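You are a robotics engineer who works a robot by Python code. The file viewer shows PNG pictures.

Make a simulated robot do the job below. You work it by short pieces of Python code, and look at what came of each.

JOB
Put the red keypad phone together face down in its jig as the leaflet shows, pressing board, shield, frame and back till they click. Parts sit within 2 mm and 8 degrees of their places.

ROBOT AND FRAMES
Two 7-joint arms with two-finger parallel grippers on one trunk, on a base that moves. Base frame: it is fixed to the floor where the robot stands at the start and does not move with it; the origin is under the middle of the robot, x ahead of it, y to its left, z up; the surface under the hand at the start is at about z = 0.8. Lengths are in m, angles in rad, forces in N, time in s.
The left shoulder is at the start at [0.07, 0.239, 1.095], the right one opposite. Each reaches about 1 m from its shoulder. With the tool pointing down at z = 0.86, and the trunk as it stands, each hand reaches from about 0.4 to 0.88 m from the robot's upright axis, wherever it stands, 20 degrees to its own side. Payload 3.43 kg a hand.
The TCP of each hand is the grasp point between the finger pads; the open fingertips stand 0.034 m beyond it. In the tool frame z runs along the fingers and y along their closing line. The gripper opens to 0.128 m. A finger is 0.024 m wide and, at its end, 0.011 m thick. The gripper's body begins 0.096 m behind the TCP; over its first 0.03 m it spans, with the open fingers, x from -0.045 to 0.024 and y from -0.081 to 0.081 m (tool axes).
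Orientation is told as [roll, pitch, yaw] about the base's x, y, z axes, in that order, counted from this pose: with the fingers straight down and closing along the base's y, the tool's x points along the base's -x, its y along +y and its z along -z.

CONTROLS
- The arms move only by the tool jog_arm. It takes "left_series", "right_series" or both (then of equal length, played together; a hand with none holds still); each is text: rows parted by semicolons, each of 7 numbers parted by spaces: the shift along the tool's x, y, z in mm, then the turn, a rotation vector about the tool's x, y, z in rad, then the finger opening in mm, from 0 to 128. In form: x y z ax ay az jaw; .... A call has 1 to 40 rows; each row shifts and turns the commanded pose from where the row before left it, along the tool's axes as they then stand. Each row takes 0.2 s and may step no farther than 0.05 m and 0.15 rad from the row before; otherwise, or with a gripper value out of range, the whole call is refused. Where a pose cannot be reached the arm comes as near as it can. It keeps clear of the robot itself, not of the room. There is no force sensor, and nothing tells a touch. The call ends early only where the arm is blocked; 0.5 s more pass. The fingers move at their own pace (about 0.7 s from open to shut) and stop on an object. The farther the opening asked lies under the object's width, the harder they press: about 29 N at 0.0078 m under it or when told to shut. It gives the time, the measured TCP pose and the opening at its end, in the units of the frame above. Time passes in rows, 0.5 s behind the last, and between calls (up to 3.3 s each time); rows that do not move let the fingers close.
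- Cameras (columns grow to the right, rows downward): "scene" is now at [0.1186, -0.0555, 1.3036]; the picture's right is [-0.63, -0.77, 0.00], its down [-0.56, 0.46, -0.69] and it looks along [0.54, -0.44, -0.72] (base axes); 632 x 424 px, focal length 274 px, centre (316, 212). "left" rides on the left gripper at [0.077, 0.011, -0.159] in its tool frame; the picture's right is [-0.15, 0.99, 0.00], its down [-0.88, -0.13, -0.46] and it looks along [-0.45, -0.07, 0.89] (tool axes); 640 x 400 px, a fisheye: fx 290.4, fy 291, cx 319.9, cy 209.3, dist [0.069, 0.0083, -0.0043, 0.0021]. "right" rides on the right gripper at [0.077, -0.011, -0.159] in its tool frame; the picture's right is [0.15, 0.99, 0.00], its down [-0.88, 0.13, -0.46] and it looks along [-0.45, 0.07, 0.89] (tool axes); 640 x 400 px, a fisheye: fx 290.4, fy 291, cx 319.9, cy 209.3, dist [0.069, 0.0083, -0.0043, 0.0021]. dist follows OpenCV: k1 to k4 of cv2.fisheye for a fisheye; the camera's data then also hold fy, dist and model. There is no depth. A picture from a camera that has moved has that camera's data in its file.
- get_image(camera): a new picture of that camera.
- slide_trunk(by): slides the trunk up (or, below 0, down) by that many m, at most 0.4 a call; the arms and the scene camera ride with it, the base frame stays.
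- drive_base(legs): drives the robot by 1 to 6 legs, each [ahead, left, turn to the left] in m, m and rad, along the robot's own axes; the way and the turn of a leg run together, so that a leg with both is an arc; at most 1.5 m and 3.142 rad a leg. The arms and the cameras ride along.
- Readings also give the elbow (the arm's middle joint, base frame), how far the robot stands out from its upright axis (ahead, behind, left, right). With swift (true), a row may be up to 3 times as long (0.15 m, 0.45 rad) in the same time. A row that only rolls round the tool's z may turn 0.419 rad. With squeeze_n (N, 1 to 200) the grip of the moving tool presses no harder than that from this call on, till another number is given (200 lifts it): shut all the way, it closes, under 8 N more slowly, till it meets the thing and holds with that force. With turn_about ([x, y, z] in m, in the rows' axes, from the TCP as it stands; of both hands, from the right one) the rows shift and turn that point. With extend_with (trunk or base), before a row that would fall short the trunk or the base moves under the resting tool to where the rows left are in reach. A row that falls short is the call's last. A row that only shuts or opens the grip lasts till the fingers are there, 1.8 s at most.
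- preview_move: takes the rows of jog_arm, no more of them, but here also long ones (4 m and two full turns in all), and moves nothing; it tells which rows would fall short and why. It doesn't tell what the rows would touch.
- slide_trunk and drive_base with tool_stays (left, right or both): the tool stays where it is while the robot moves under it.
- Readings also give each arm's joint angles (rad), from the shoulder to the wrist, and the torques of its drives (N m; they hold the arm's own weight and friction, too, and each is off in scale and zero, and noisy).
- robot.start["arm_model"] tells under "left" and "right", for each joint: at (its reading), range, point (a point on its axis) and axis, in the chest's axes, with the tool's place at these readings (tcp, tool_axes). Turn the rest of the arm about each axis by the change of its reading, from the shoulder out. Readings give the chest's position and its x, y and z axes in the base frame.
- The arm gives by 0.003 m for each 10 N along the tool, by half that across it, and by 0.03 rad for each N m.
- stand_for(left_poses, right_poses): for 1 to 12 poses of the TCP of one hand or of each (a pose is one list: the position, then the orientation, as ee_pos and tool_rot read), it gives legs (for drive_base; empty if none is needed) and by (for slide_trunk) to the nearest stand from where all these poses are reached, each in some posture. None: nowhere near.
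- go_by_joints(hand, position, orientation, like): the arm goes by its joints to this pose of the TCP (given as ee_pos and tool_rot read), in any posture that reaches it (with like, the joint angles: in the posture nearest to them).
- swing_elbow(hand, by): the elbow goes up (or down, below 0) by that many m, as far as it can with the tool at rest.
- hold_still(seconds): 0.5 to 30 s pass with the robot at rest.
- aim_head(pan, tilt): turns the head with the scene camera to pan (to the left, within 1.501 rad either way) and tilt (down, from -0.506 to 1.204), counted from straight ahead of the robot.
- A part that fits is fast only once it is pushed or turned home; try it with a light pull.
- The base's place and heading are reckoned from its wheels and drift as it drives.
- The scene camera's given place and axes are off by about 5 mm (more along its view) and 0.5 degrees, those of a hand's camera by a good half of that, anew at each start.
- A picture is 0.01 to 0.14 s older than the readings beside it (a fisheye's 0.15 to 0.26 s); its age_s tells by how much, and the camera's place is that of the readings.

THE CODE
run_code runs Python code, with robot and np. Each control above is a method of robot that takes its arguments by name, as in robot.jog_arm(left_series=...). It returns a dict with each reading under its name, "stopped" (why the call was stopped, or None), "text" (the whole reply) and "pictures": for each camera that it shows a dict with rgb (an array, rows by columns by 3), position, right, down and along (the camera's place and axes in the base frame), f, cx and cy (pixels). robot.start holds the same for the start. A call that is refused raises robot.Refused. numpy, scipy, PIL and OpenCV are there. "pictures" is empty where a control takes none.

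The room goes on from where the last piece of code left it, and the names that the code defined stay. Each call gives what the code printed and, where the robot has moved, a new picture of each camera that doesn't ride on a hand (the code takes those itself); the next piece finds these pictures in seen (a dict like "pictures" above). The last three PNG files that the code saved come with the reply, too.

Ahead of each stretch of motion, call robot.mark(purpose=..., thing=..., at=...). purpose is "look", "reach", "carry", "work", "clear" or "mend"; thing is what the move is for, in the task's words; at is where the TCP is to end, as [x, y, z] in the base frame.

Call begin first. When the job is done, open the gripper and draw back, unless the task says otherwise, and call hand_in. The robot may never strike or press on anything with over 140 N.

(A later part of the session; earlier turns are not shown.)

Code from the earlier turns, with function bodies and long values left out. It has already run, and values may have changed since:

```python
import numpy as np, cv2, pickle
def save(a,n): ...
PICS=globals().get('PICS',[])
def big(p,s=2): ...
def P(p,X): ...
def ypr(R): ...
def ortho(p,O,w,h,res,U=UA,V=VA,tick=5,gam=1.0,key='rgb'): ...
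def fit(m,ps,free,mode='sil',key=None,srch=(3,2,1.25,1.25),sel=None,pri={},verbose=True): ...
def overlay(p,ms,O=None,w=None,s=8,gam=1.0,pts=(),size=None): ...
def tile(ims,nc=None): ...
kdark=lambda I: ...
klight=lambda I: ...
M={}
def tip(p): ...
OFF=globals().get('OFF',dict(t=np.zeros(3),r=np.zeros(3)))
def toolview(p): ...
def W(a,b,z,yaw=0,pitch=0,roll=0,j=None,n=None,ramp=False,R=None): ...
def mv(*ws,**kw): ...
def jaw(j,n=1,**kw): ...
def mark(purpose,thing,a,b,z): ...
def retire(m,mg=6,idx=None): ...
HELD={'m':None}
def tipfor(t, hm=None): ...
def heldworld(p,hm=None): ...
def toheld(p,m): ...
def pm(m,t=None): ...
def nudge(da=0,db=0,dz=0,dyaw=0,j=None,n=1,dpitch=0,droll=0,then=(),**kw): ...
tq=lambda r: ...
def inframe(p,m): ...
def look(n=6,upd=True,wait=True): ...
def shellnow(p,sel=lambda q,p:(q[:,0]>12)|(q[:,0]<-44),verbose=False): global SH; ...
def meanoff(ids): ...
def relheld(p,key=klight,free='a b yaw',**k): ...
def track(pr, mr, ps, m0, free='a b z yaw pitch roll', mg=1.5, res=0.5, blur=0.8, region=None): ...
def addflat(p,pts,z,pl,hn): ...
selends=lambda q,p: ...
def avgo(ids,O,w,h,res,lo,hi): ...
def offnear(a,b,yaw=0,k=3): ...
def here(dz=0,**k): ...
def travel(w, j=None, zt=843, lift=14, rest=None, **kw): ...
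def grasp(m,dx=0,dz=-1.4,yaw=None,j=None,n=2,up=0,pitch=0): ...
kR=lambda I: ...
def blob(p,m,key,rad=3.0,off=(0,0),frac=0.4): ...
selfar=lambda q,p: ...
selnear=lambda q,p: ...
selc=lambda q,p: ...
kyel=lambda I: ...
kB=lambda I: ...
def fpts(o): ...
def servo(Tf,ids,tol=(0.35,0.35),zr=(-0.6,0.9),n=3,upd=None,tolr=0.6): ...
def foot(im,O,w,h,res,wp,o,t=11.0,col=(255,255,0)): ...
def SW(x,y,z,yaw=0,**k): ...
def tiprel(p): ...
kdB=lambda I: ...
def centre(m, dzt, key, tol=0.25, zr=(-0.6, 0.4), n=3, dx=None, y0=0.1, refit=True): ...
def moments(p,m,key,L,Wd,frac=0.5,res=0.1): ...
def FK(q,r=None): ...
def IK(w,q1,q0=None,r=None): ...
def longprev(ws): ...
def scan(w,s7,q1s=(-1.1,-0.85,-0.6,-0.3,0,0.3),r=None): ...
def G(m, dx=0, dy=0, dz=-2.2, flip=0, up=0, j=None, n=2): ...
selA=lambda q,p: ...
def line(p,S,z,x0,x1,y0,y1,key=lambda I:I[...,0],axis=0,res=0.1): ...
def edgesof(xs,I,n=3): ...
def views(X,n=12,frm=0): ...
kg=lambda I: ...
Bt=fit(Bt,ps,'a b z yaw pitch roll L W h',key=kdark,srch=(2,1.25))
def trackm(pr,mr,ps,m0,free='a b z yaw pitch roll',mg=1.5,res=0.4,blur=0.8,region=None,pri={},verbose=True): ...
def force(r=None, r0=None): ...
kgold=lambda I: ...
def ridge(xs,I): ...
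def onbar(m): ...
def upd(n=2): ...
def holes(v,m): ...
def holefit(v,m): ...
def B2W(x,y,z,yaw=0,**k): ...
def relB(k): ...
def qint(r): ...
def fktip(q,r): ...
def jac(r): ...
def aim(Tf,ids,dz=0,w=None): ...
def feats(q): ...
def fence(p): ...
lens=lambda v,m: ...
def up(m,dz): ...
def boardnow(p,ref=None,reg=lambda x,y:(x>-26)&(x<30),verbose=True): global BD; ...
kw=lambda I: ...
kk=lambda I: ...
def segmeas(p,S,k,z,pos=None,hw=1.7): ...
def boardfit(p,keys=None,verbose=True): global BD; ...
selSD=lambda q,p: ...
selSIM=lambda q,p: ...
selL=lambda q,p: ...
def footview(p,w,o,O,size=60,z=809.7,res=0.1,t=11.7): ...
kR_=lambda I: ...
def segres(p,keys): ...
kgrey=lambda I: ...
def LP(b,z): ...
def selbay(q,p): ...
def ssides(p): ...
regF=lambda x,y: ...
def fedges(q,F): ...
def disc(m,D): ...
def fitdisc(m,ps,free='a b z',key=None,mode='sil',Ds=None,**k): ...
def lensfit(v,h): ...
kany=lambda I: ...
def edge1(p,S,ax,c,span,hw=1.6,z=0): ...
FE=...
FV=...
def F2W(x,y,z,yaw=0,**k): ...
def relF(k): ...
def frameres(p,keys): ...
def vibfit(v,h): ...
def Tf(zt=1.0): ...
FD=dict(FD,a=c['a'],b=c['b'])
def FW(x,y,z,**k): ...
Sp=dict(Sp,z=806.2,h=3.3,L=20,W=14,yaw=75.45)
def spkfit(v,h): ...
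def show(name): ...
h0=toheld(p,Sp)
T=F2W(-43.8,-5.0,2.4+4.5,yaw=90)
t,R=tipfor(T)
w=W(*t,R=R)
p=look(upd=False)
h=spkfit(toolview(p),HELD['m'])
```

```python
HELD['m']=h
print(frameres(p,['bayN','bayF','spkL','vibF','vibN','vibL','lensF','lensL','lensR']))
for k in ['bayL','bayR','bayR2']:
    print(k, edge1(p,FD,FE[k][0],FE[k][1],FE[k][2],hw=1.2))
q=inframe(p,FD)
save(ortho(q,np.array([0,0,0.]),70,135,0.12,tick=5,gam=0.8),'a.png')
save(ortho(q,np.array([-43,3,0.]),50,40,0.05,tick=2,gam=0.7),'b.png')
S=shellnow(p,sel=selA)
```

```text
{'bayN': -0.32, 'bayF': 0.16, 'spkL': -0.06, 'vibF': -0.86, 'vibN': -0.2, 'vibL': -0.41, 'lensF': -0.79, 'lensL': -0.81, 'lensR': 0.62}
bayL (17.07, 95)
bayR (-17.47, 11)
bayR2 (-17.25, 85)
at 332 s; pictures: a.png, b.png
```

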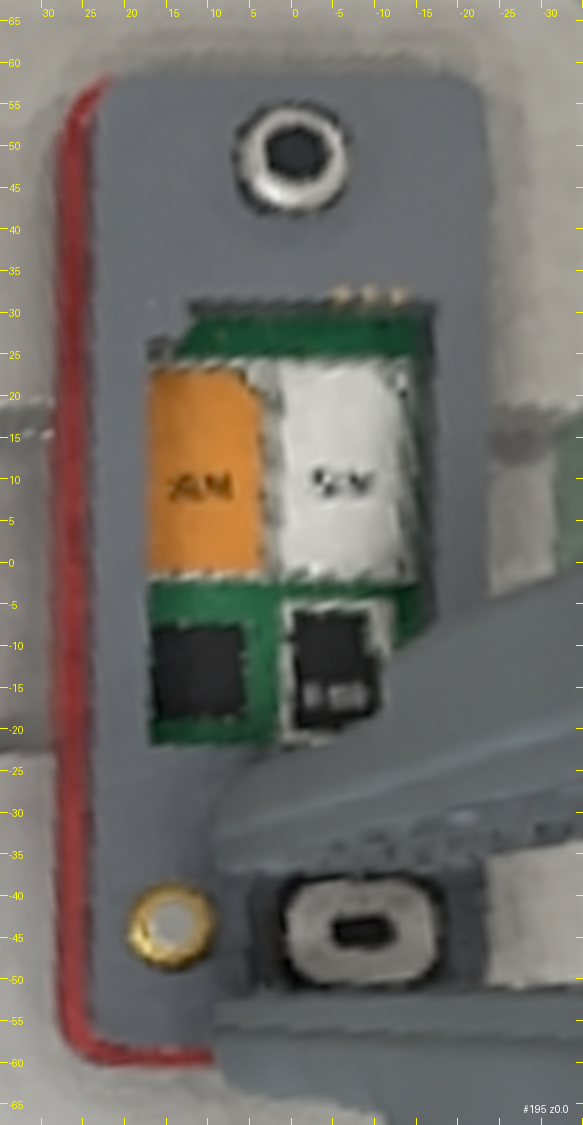

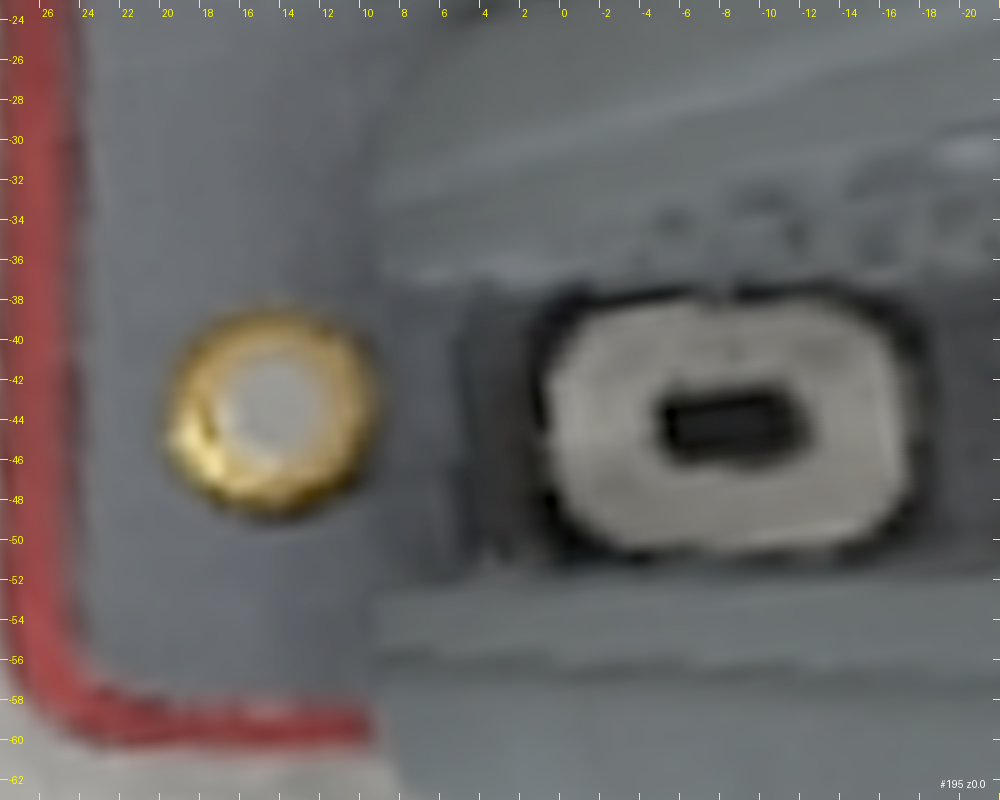

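```python
nudge(0.8,1.05,-1.4)
p=look(upd=False)
h=spkfit(toolview(p),HELD['m']); 
print(relF(heldworld(p,h)))
print(frameres(p,['bayN','bayF','spkL']))
for k in ['bayL','bayR2']:
    print(k, edge1(p,FD,FE[k][0],FE[k][1],FE[k][2],hw=1.2))
q=inframe(p,FD)
save(ortho(q,np.array([-43,3,0.]),50,40,0.05,tick=2,gam=0.7),'b.png')
```

```text
t=333.2 rows=1 err=[0.3 0.9 1.9] open=13.6 q=[-0.829, 1.145, 1.278, 1.527, 1.25, -1.939, 1.63]
n=46 med=0.05 #196 tip [ 563.24 -350.04  824.31] ypr [-93.1    0.13  -0.01] sd [0.05 0.04 0.12] | vs cmd [0.77 0.67 0.03] [0.8 2.4 2.6] | vs reading [ 0.   0.1 -1.9] open 13.6
a=4.39(0.08) b=0.26(0.06) | n [32] med 0.14px
in shell frame [-42.77  -4.58   4.41] yaw 90.07 pitch -0.21 roll -0.09
[-42.76943515  -4.57555987   4.4145415 ]
{'bayN': -0.09, 'bayF': 0.12, 'spkL': 0.08}
bayL (17.09, 98)
bayR2 (-17.51, 52)
at 334 s; pictures: scene, b.png
```

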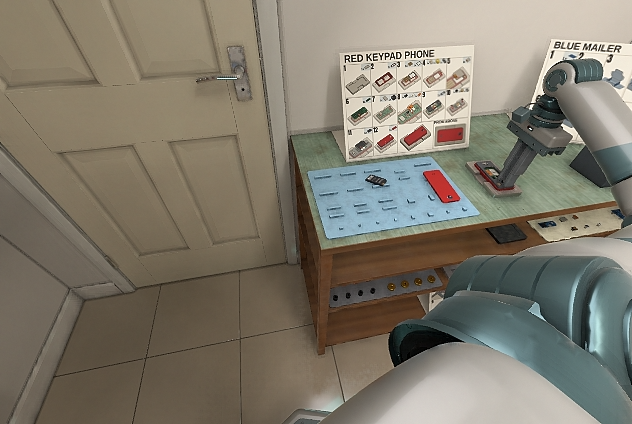

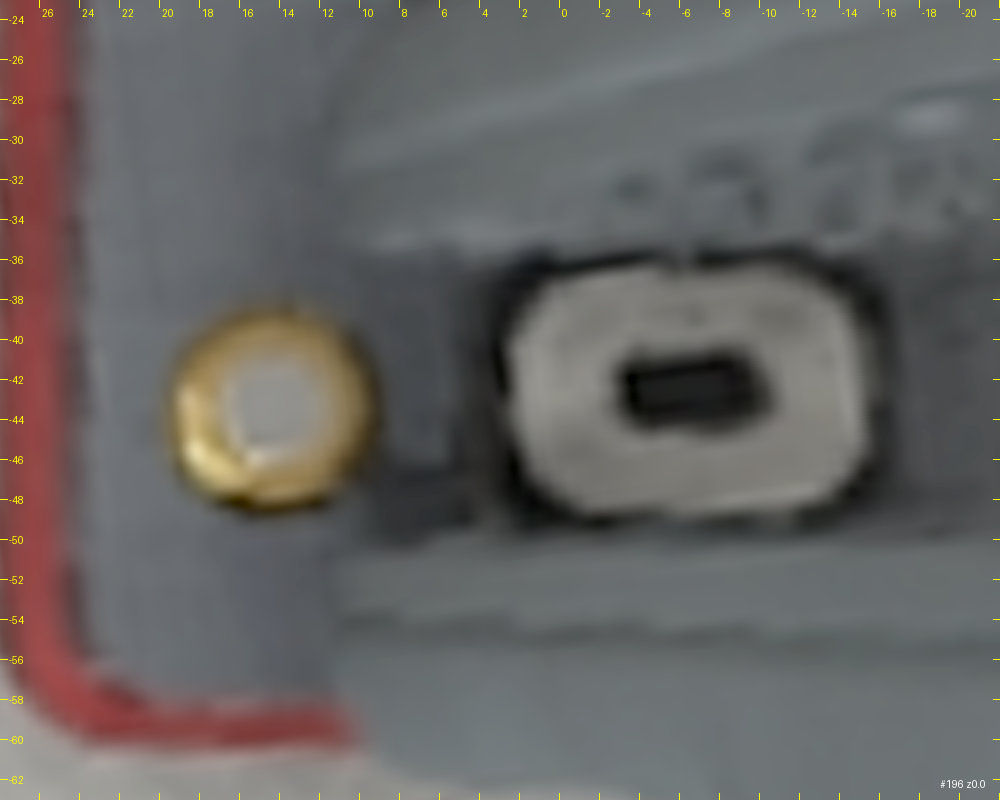

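```python
def spkchk():
    global p,h
    p=look(upd=False)
    h=spkfit(toolview(p),HELD['m']); 
    relF(heldworld(p,h))
    print(frameres(p,['bayN','bayF','spkL']),[edge1(p,FD,FE[k][0],FE[k][1],FE[k][2],hw=1.2) for k in ['bayL','bayR2']])
    save(ortho(inframe(p,FD),np.array([-43,3,0.]),50,40,0.05,tick=2,gam=0.7),'b.png')
nudge(-0.7,-0.25,-0.6)
spkchk()
```

```text
t=334.3 rows=1 err=[-0.3  1.6  3.3] open=13.6 q=[-0.829, 1.143, 1.278, 1.527, 1.25, -1.939, 1.628]
n=46 med=0.06 #197 tip [ 562.49 -349.99  823.97] ypr [-93.1    0.11  -0.01] sd [0.05 0.04 0.12] | vs cmd [0.73 0.97 0.29] [0.5 2.4 2.5] | vs reading [ 0.8 -0.5 -1.9] open 13.6
a=4.38(0.08) b=0.27(0.06) | n [32] med 0.13px
in shell frame [-43.51  -4.56   4.08] yaw 90.06 pitch -0.19 roll -0.09
{'bayN': 0.08, 'bayF': 0.1, 'spkL': 0.12} [(17.08, 102), (-17.45, 64)]
at 335 s; pictures: scene, b.png
```

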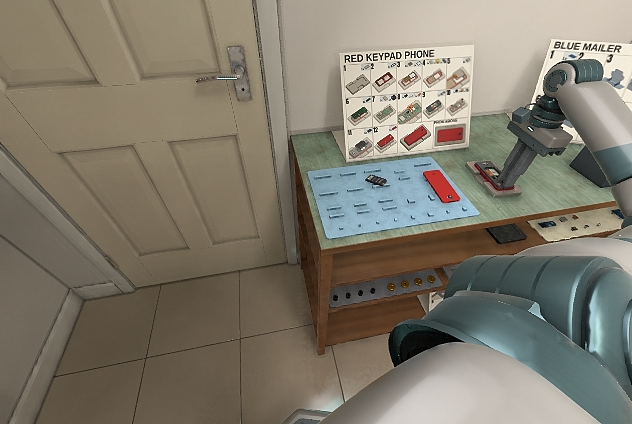

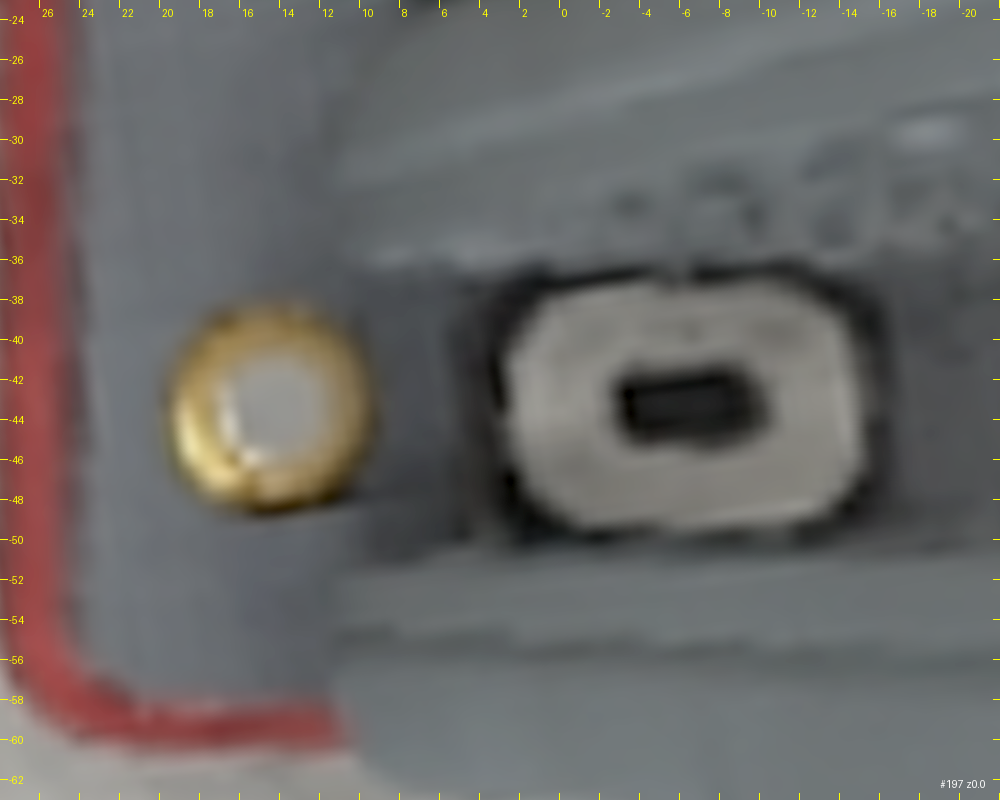

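```python
nudge(-0.15,-0.5,-0.6)
spkchk()
```

```text
t=335.1 rows=1 err=[-0.4  2.   3.7] open=13.6 q=[-0.829, 1.143, 1.278, 1.527, 1.25, -1.939, 1.628]
n=45 med=0.05 #198 tip [ 562.6  -350.2   823.32] ypr [-93.1    0.14   0.01] sd [0.05 0.04 0.12] | vs cmd [0.98 1.26 0.24] [1.  2.1 2.6] | vs reading [ 0.2 -0.2 -1. ] open 13.6
a=4.38(0.08) b=0.27(0.05) | n [32] med 0.13px
in shell frame [-43.39  -4.76   3.42] yaw 90.07 pitch -0.22 roll -0.11
{'bayN': 0.06, 'bayF': 0.2, 'spkL': 0.12} [(17.07, 100), (-17.3, 65)]
at 336 s; pictures: scene, b.png
```

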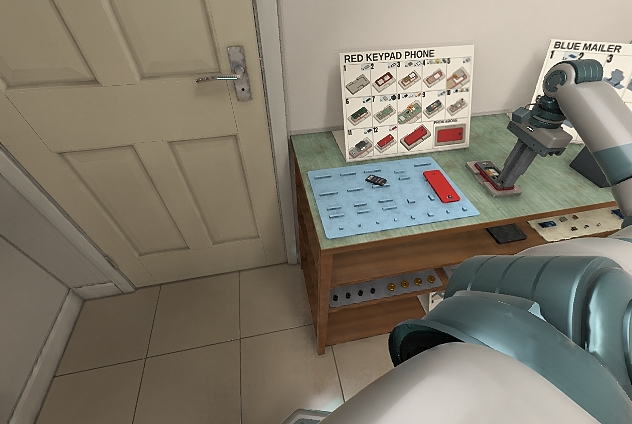

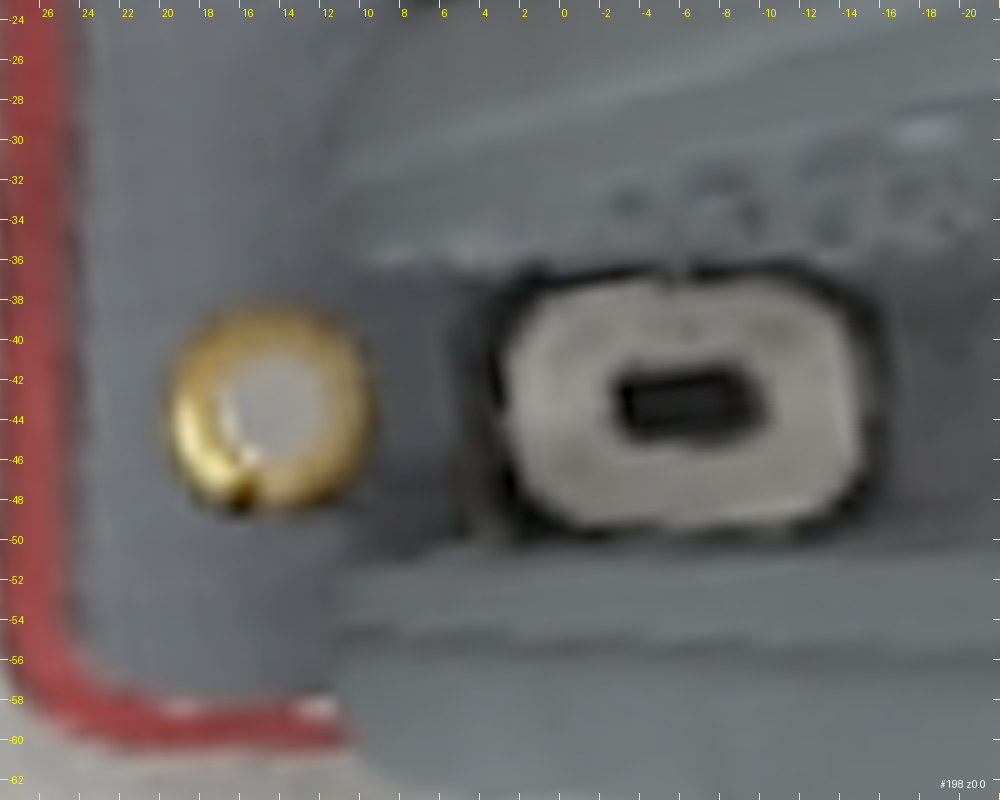

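```python
jaw(18,squeeze_n=200)
HELD['m']=None
p=look(upd=False)
save(ortho(inframe(p,FD),np.array([-43,3,0.]),50,40,0.05,tick=2,gam=0.7),'b.png')
for z in (0,1.5):
    T=F2W(-43.8,-5.0,z,yaw=90); m=spkfit(p,dict(Sp,**T)); relF(m)
```

```text
t=336.2 open=17.8 stopped=None
n=45 med=0.06 #199 tip [ 561.82 -350.16  822.94] ypr [-93.1    0.14  -0.08] sd [0.05 0.04 0.12] | vs cmd [ 0.2   1.31 -0.14] [1.1 3.6 2.6] | vs reading [-0.2  0.3 -1. ] open 17.8
a=562.41(0.06) b=-354.86(0.07) | n [32] med 0.10px
in shell frame [-43.6   -5.04   0.  ] yaw 90.0 pitch 0 roll 0
a=562.37(0.06) b=-354.21(0.08) | n [32] med 0.15px
in shell frame [-43.67  -4.39   1.5 ] yaw 90.0 pitch 0 roll 0
at 337 s; pictures: scene, b.png
```

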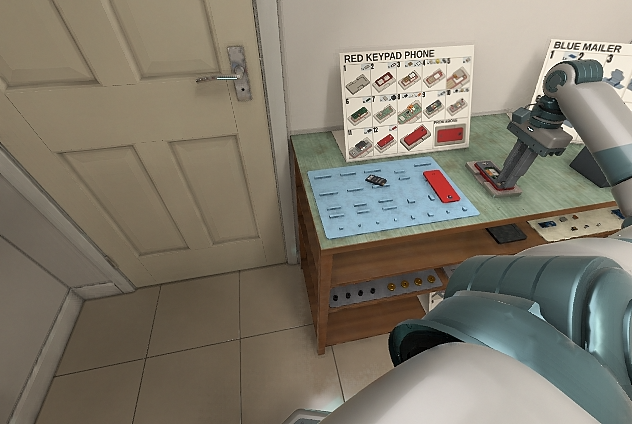

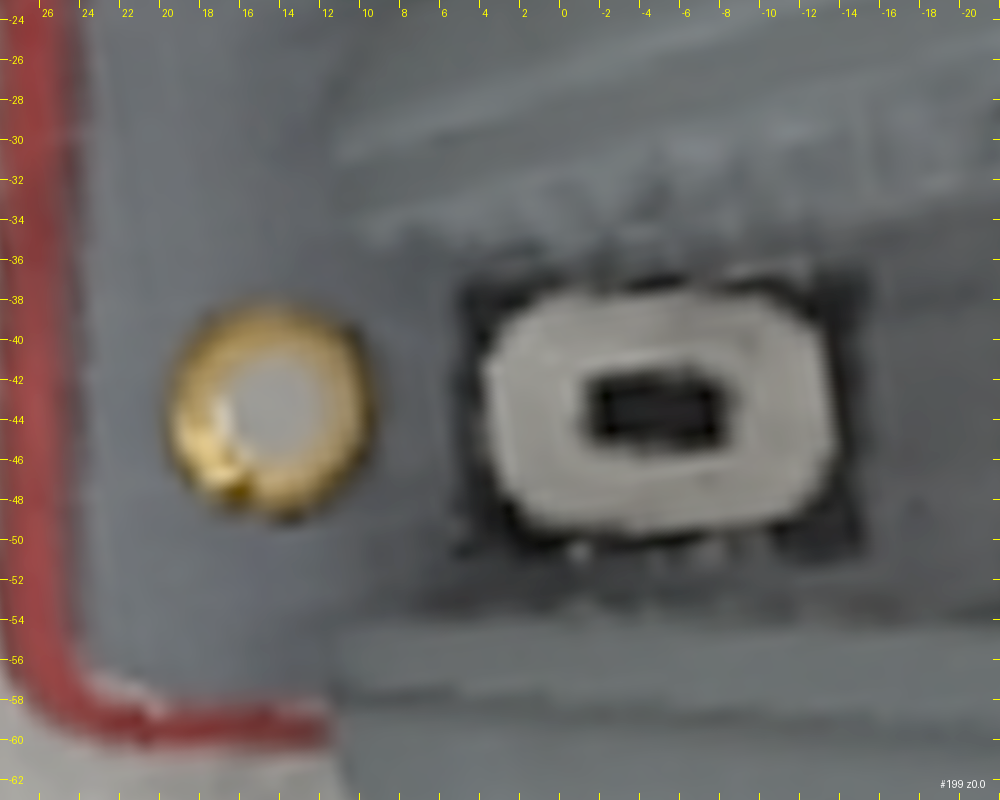

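```python
print(Bt)
ps=[PICS[i] for i in (154,155,160,161,168,191,192,193,194)]
ok=[]
for q in ps:
    c=P(q,np.array([Bt['a'],Bt['b'],Bt['z']])); print(q['idx'],q['C'].round(0),c.round(0),ypr(tip(q)[1]).round(0))
B1=fit(Bt,ps,'a b z yaw pitch roll L W h',key=kdark)
save(tile([overlay(q,B1,size=420,gam=0.8) for q in ps],3),'a.png')
w=G(B1,0,0,-2.4,flip=-90); print(w['t'],ypr(w['R']))
save(tile([footview(PICS[194],w,58,(657,-20),110,z=z_,res=0.15) for z_ in (809.7,)]),'b.png')
```

```text
{'a': np.float64(656.7416501848586), 'b': np.float64(-19.628680028379165), 'z': np.float64(812.3511718040605), 'L': np.float64(52.50674768013787), 'W': np.float64(33.70002684295891), 'h': np.float64(5.2185356604409545), 'r': 1, 'yaw': np.float64(42.880484798334926), 'pitch': np.float64(6.242979247967665), 'roll': np.float64(5.790242562405218)}
154 [ 632.  -65. 1003.] [381.  15.] [-81.   0.   0.]
155 [632. -67. 989.] [387.   7.] [-81.   0.  -0.]
160 [ 653.  -99. 1007.] [258.  31.] [-167.   -0.   -9.]
161 [654. -94. 994.] [255.  31.] [-167.   -0.   -9.]
168 [ 598. -187. 1005.] [513. 192.] [-0. -0. -0.]
191 [ 686.    8. 1002.] [280. 118.] [-105.   -0.   -0.]
192 [686.   7. 990.] [278. 121.] [-104.   -0.   -0.]
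193 [686.   7. 989.] [278. 121.] [-105.   -0.   -0.]
194 [686.   7. 989.] [277. 120.] [-104.   -0.   -0.]
a=656.85(0.05) b=-19.44(0.04) z=812.58(0.13) yaw=43.08(0.08) pitch=7.35(0.30) roll=6.69(0.37) L=52.65(0.08) W=33.70(0.06) h=6.46(0.33) | n [22, 19, 30, 33, 55, 48, 44, 45, 45] med 0.23px
[656.43802358 -19.44501435 810.21634601] [-47.78056908   6.63235656  -7.39779928]
at 337 s; pictures: a.png, b.png
```

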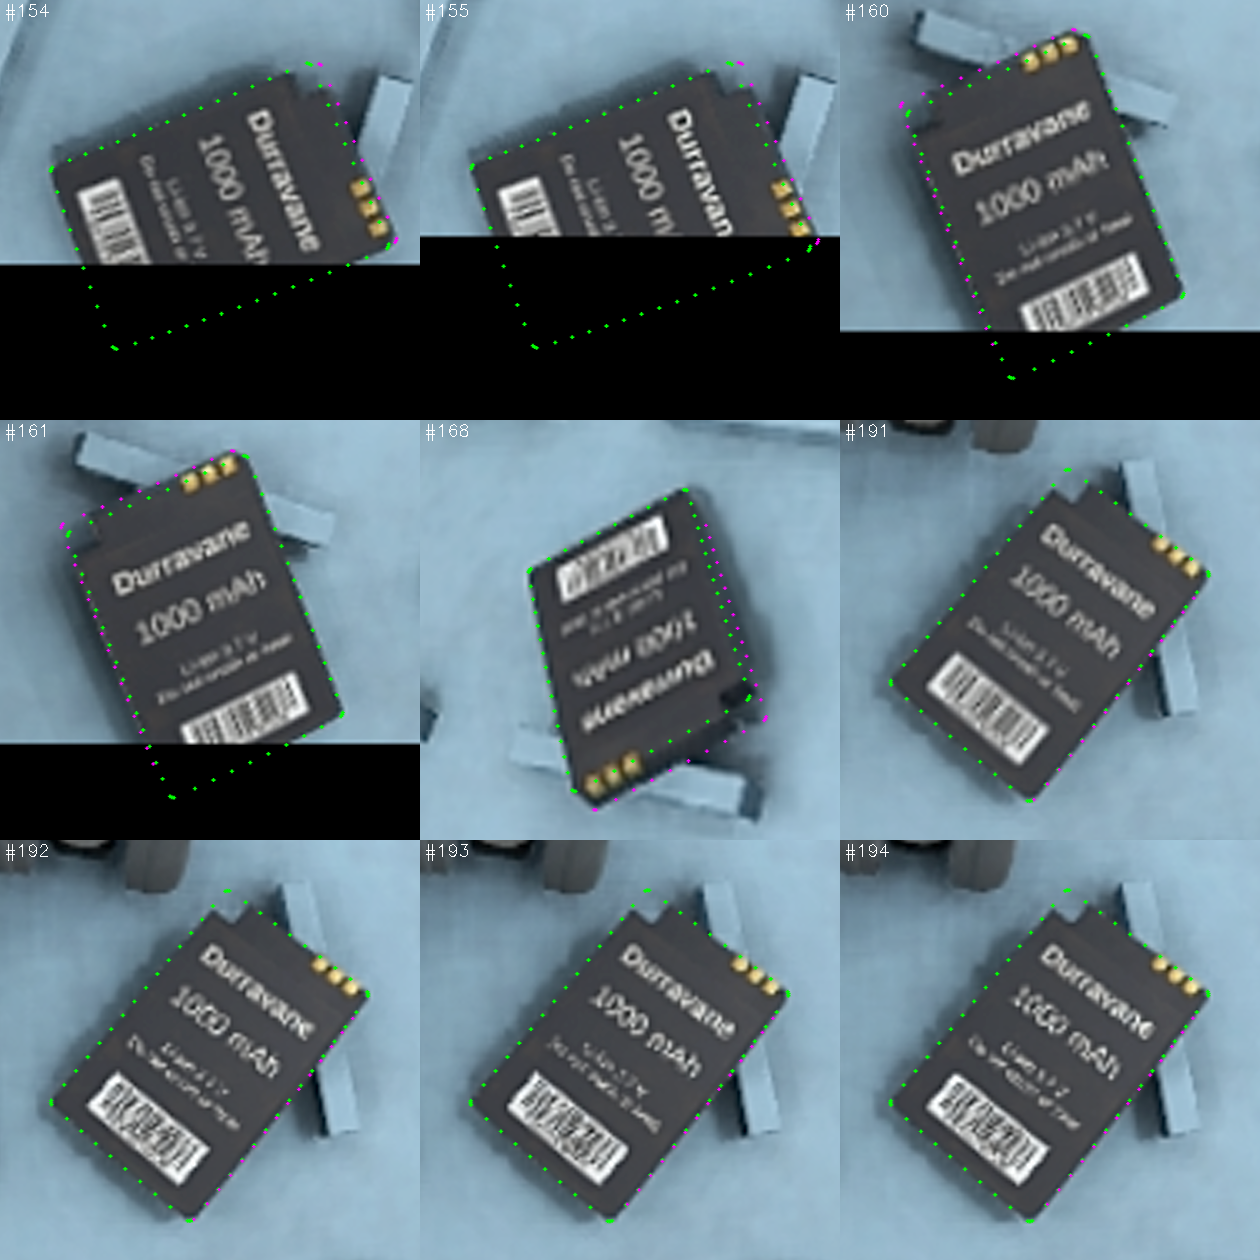

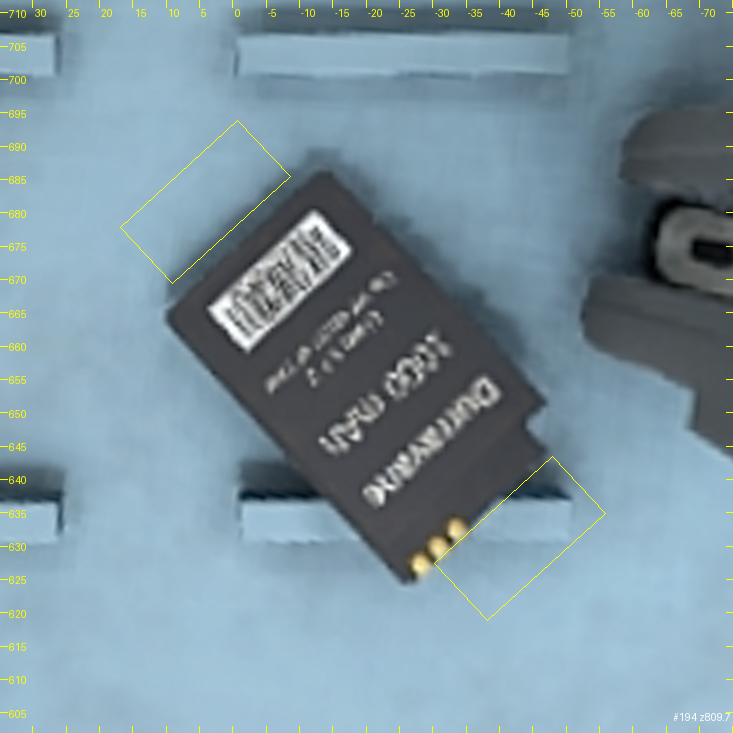

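```python
Bt=dict(Bt,a=656.8,b=-19.5,z=812.35,pitch=6.0,roll=5.6,yaw=43.0,L=52.6); M['batt']=Bt
wg=G(Bt,0,0,-2.4,flip=-90); w=G(Bt,0,0,-2.4,flip=-90,up=11)
# check that the placing pose is in reach too
hB=dict(Bt,a=0,b=0,z=2.4,yaw=90,pitch=0,roll=0); t,R=tipfor(F2W(4.6,0,4.5,yaw=180),hB); print(t,ypr(R)); scan(W(*t,R=R),-1.4)
mark('reach','battery',*wg['t'])
OFF['t']=np.array([0.6,1.0,0.5]); OFF['r']=np.array([-0.001,0.003,0.002])
travel(w,j=58,zt=846)
p=look(upd=False)
save(big(p),'a.png')
```

```text
[ 610.81415326 -352.53419834  824.381486  ] [86.78109413  0.          0.        ]
   [-1.1   1.3   1.3   1.35  1.41 -1.73 -1.51] 0.0 elbow [ 0.13 -0.4   1.05] margin 0.05
   [-0.85  1.27  1.17  1.35  1.31 -1.82 -1.53] 0.0 elbow [ 0.14 -0.4   1.02] margin 0.19
   [-0.6   1.24  1.06  1.35  1.19 -1.92 -1.57] 0.0 elbow [ 0.15 -0.4   0.99] margin 0.09
   [-0.3   1.17  0.98  1.35  0.99 -2.06 -1.65] 0.0 elbow [ 0.18 -0.38  0.95] margin -0.05
   [ 0.    1.08  0.94  1.35  0.7  -2.21 -1.8 ] 0.0 elbow [ 0.22 -0.36  0.91] margin -0.2
   [ 0.3   0.97  0.98  1.35  0.27 -2.32 -2.08] 0.0 elbow [ 0.28 -0.34  0.89] margin -0.31
t=339.8 rows=12 err=[-0.3  0.8  3. ] open=57.5 q=[-0.867, 1.801, 0.723, 1.702, 1.798, -1.494, 1.588]
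n=137 med=0.23 #200 tip [657.03 -19.2  821.78] ypr [-47.63   5.58  -6.07] sd [0.04 0.04 0.08] | vs cmd [-0.4   1.31  1.42] [-1.3  3.7  1.4] | vs reading [ 0.2  0.1 -1.7] open 57.5
at 340 s; pictures: scene, a.png
```

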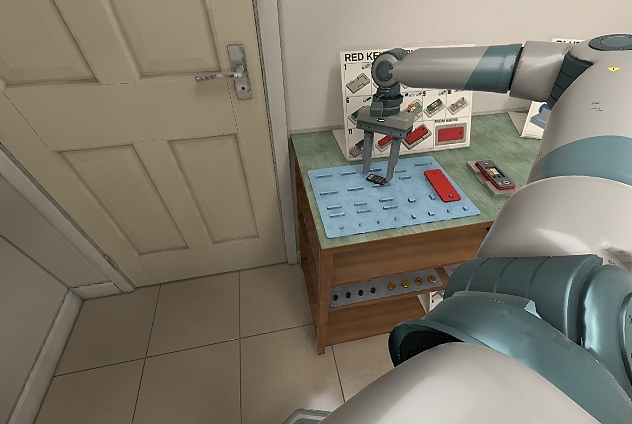

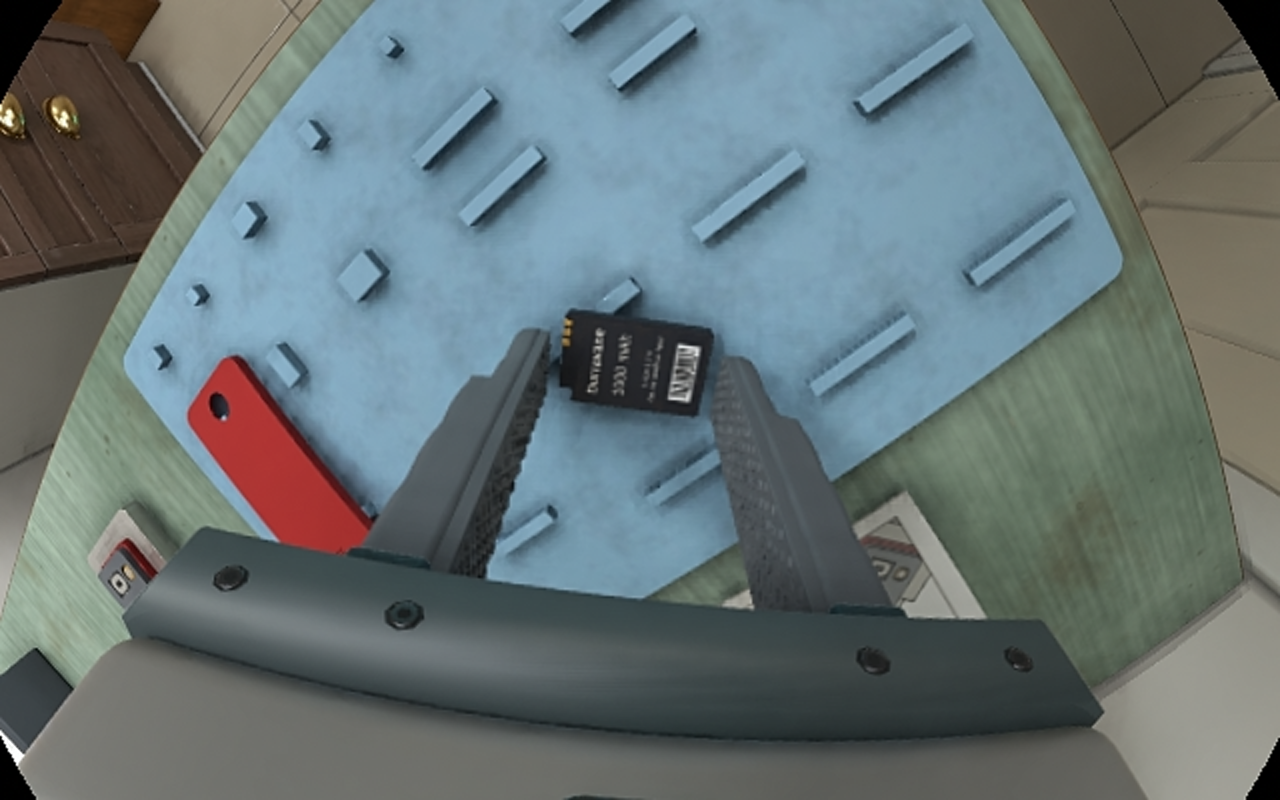

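```python
B2=fit(Bt,[p],'a b yaw',key=kdark)
B3=fit(Bt,[PICS[i] for i in (160,161,168,192,194,200)],'a b z yaw h',key=kdark)
pm(toheld(p,B3))
save(overlay(p,B3,size=700,gam=0.7),'a.png')
```

```text
a=656.71(0.07) b=-19.30(0.07) yaw=42.99(0.21) | n [50] med 0.21px
a=656.64(0.03) b=-19.41(0.03) z=812.31(0.07) yaw=42.91(0.08) h=5.55(0.15) | n [30, 33, 54, 42, 43, 50] med 0.23px
a=0.82 b=0.57 z=-9.43 yaw=89.95 pitch=-0.05 roll=-0.01
at 340 s; pictures: a.png
```

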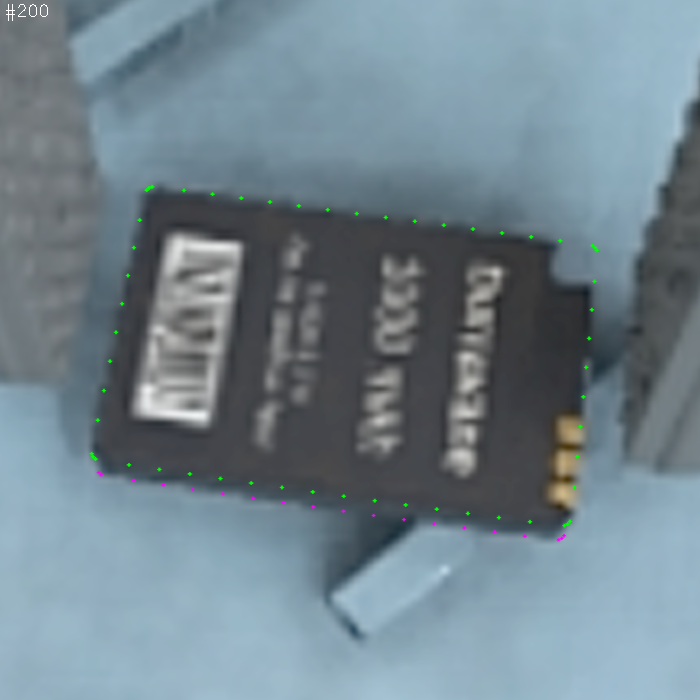

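```python
Bt=dict(B3,h=5.3); M['batt']=Bt
OFF['t']=np.array([0.1,1.15,0.95])
wg=G(Bt,0,0,-2.4,flip=-90,n=2); mv(wg)
p=look(upd=False)
pm(toheld(p,Bt))
save(overlay(p,Bt,size=700,gam=0.7),'a.png')
```

```text
t=341.1 rows=2 err=[0.2 1.2 2.5] open=57.5 q=[-0.855, 1.815, 0.66, 1.703, 1.805, -1.443, 1.585]
n=131 med=0.27 #201 tip [656.39 -19.31 810.04] ypr [-47.62   5.58  -6.09] sd [0.03 0.03 0.07] | vs cmd [0.19 1.25 1.06] [-1.5  3.9  3. ] | vs reading [-0.1 -0.5 -1.2] open 57.5
a=0.02 b=-0.12 z=2.28 yaw=89.95 pitch=-0.06 roll=-0.01
at 342 s; pictures: scene, a.png
```

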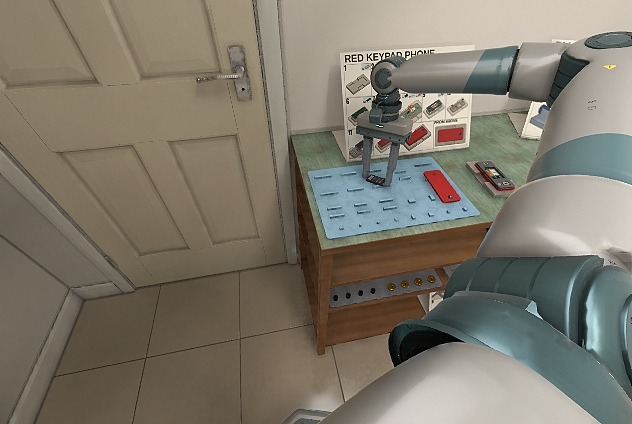

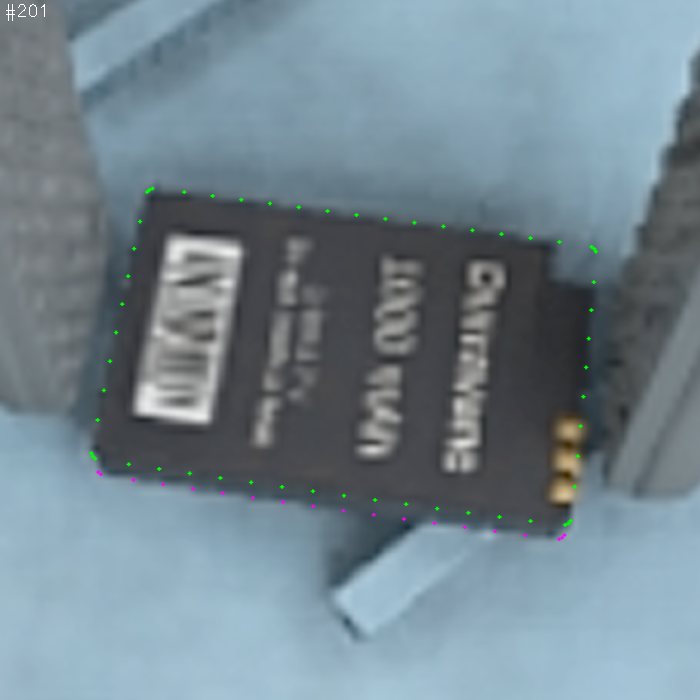

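```python
pB=p; hB0=toheld(p,Bt)
jaw(0,squeeze_n=7)
p=look(upd=False)
hB=trackm(toolview(pB),hB0,[toolview(p)],hB0,free='a b z yaw pitch roll',mg=3)
save(overlay(toolview(p),hB,size=700,gam=0.7),'a.png')
```

```text
t=342.4 open=52.7 stopped=None
n=121 med=0.33 #202 tip [656.83 -19.54 810.13] ypr [-47.64   5.7   -6.14] sd [0.04 0.04 0.08] | vs cmd [0.63 1.02 1.15] [-0.6  6.   2.8] | vs reading [-0.1 -0.  -1.5] open 52.7
track rms 0.16 n 8190 a=-0.22 b=0.10 z=2.77 yaw=89.82 pitch=0.32 roll=0.09
at 343 s; pictures: scene, a.png
```

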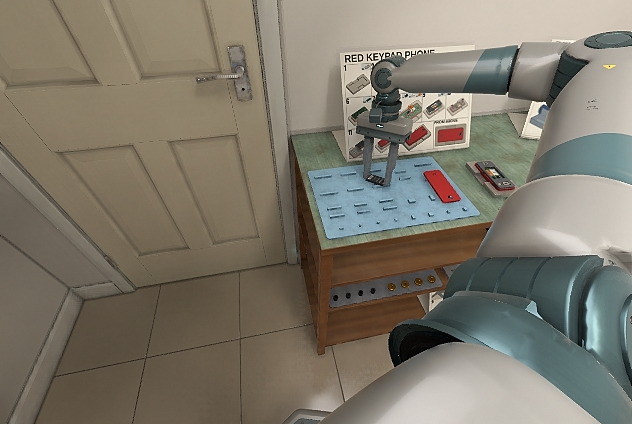

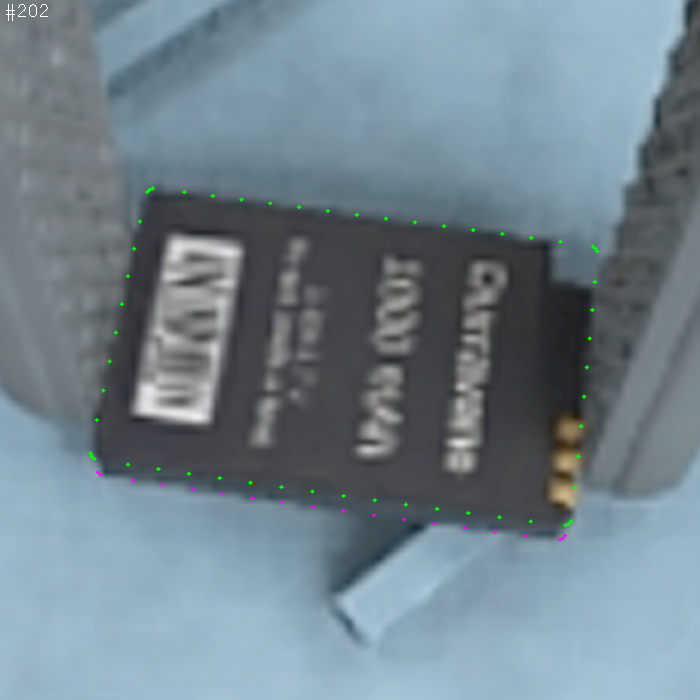

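```python
hB=trackm(toolview(pB),hB0,[toolview(p)],dict(hB0,z=2.3),free='a b yaw',mg=3)
HELD['m']=hB; retire(Bt)
T=F2W(4.65,0,2.3+6.0,yaw=180); t,R=tipfor(T); print(t,ypr(R))
w=W(*t,R=R); w['yawto']=ypr(R)[0]
mark('carry','battery',t[0],t[1],t[2]-4)
OFF['t']=np.array([0.5,0.6,0.4]); OFF['r']=np.array([0.0,0.003,0.002])
travel(w,zt=848)
p=look(upd=False)
h=trackm(toolview(pB),hB0,[toolview(p)],hB,free='a b z yaw pitch roll',mg=3)
h=trackm(toolview(pB),hB0,[toolview(p)],hB,free='a b yaw',mg=3)
relF(heldworld(p,h))
save(big(p),'a.png'); save(ortho(inframe(p,FD),np.array([0,0,0.]),70,135,0.12,tick=5,gam=0.8),'b.png')
```

```text
track rms 0.16 n 8190 a=-0.03 b=0.13 z=2.30 yaw=89.94 pitch=-0.06 roll=-0.01 
[ 610.99809628 -352.51481688  828.28162225] [86.84606537  0.01028472 -0.06175677]
t=347.7 rows=21 err=[1.5 0.9 2.7] open=52.7 q=[-0.785, 1.262, 1.178, 1.367, 1.272, -1.874, -1.536]
n=81 med=0.12 #203 tip [ 611.26 -352.62  828.29] ypr [86.69  0.01 -0.1 ] sd [0.04 0.03 0.06] | vs cmd [0.77 0.5  0.41] [-0.1  2.3 -0.6] | vs reading [-1.1  0.3 -1.9] open 52.7
track rms 0.25 n 8190 a=0.09 b=0.08 z=2.09 yaw=89.67 pitch=0.47 roll=-0.54 
track rms 0.25 n 8190 a=0.00 b=0.06 z=2.30 yaw=89.85 pitch=-0.06 roll=-0.01 
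in shell frame [ 4.99 -0.06  8.31] yaw 179.76 pitch 0.04 roll 0.0
at 348 s; pictures: scene, a.png, b.png
```

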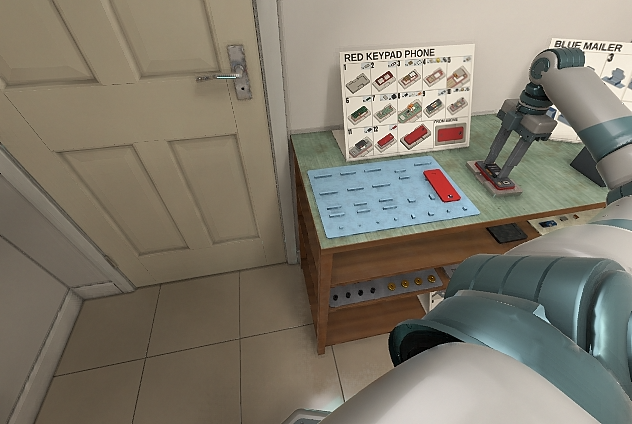

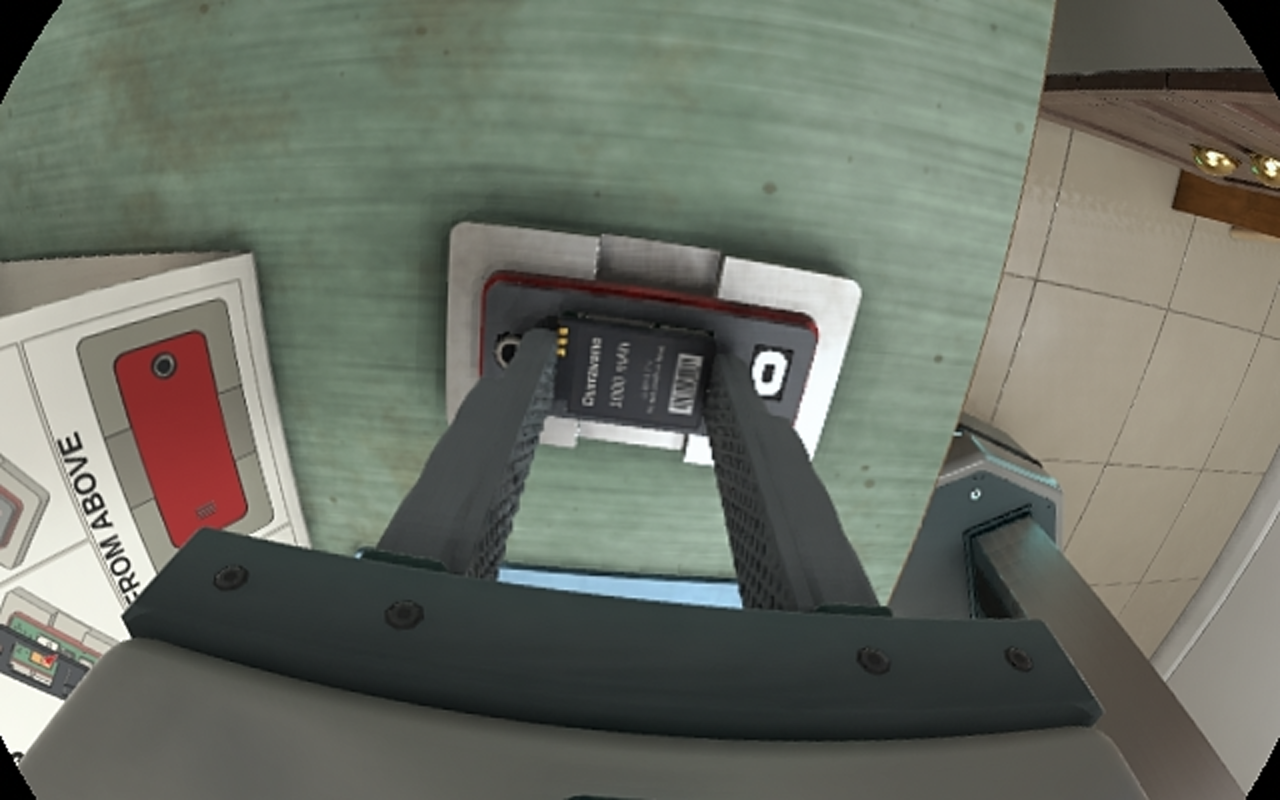

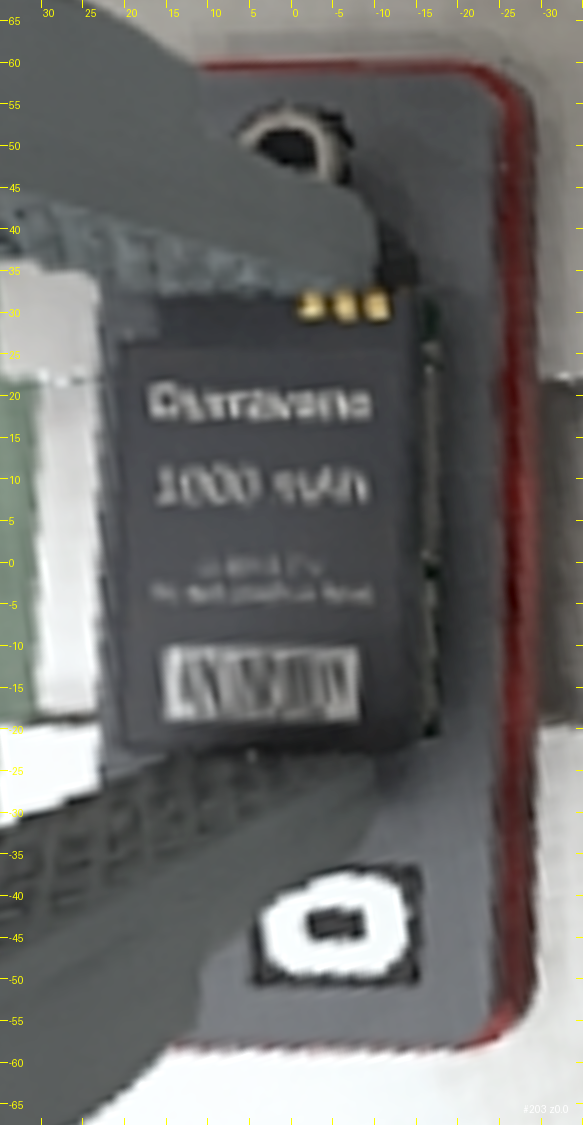

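```python
HELD['m']=h
print(frameres(p,['spkF','spkN','spkL','spkR','lensF','lensR']))
print([edge1(p,FD,FE[k][0],FE[k][1],FE[k][2],hw=1.2) for k in ['bayR','bayR2']])
print(edge1(p,FD,0,-36.4,(-15,-11),hw=1.2),edge1(p,FD,0,-51,(-15,-11),hw=1.2),edge1(p,FD,0,-51,(1,5),hw=1.2))
T=F2W(-43.8,-5.0,0,yaw=90); ms=fit(dict(Sp,**T,L=17.14,W=11.69,r=5.05,h=0),[PICS[199],p],'a b z',key=klight,mode='top',srch=(1.5,1.25)); relF(ms)
q=inframe(p,FD)
save(tile([ortho(q,np.array([-40,-5,0.]),44,44,0.07,tick=2,gam=0.7),ortho(q,np.array([42,-5,0.]),44,44,0.07,tick=2,gam=0.7)]),'a.png')
```

```text
{'spkF': -0.89, 'spkN': 0.13, 'spkL': -0.52, 'spkR': -0.26, 'lensF': -0.91, 'lensR': -0.45}
[(-17.15, 40), (-16.55, 13)]
(-36.19, 89) (-50.81, 93) (-50.8, 104)
a=562.42(0.05) b=-354.94(0.06) z=821.89(0.14) | n [32, 16] med 0.08px
in shell frame [-43.58  -5.12  -0.39] yaw 90.0 pitch 0 roll 0
at 348 s; pictures: a.png
```

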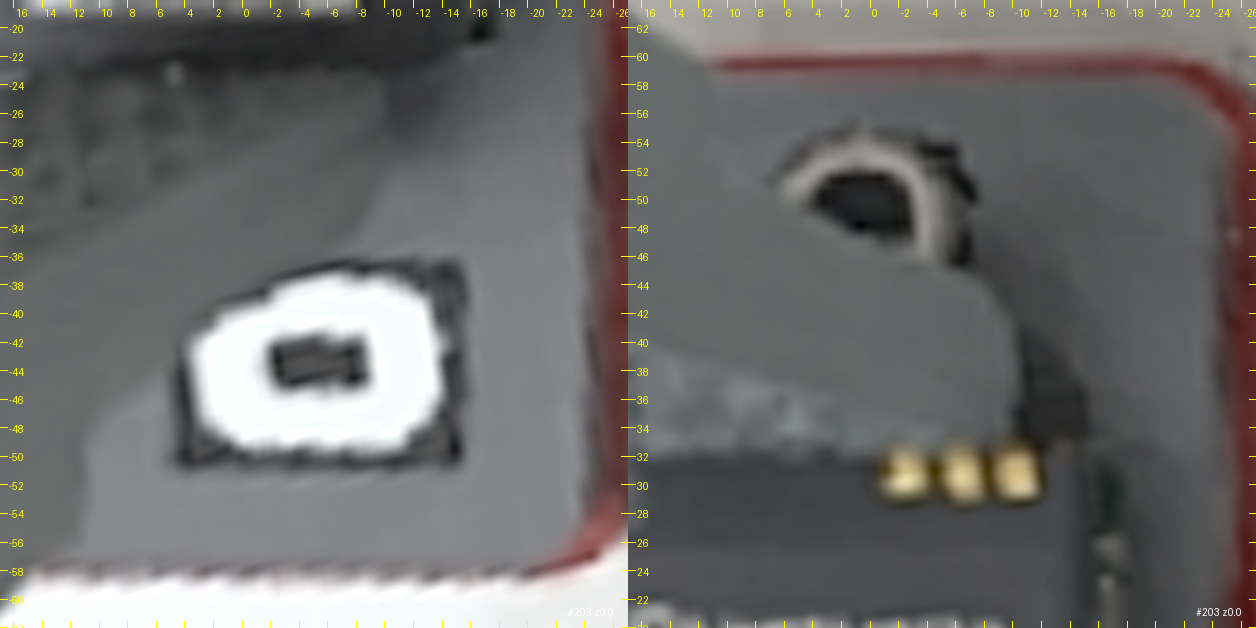

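```python
show('shellnow'); show('selA')
for i in (189,190,195,198,199,203):
    q=PICS[i]
    try:
        S=shellnow(q,sel=selA); print(i,ypr(tip(q)[1]).round(0),end=' '); pm(S)
    except Exception as e: print(i,e)
for i in (195,198,203):
    q=PICS[i]
    print(i,'far',edge1(q,FD,0,58.5,(-15,0),hw=1.0),'near',edge1(q,FD,0,-58.5,(-15,0) if i==203 else (12,18),hw=1.0),'right',[edge1(q,FD,1,-23.5,r_,hw=1.0) for r_ in ((30,50),(-15,15),(-50,-30))],'left',[edge1(q,FD,1,23.5,r_,hw=1.0) for r_ in ((30,50),(-15,15),(-50,-30))])
```

```text
# None
shellnow not found
# None
selA not found
189 [-3. -0.  0.] a=606.25 b=-352.32 z=818.28 yaw=-2.91 pitch=0.00 roll=0.00 
190 [-3. -0.  0.] a=606.18 b=-352.69 z=818.28 yaw=-3.25 pitch=0.00 roll=0.00 
195 [-93.   0.  -0.] a=606.43 b=-352.52 z=818.28 yaw=-3.17 pitch=0.00 roll=0.00 
198 [-93.   0.   0.] a=606.41 b=-352.50 z=818.28 yaw=-3.16 pitch=0.00 roll=0.00 
199 [-93.   0.  -0.] a=606.48 b=-352.47 z=818.28 yaw=-3.23 pitch=0.00 roll=0.00 
203 [87.  0. -0.] a=606.87 b=-353.20 z=818.28 yaw=-2.05 pitch=0.00 roll=0.00 
195 far (58.79, 15) near (-58.92, 40) right [(-24.09, 24), (-23.75, 19), (-23.65, 52)] left [(23.68, 54), (23.61, 47), (23.66, 47)]
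198 far (58.8, 17) near (-58.72, 46) right [(-24.06, 20), (-23.64, 15), (-23.73, 52)] left [(23.62, 42), (23.64, 48), (23.64, 47)]
203 far (58.63, 23) near (-58.77, 214) right [(-24.06, 34), (-24.09, 11), (-23.94, 73)] left [(23.13, 31), (23.27, 188), (24.04, 7)]
at 348 s; pictures: none, as the robot has not moved
```

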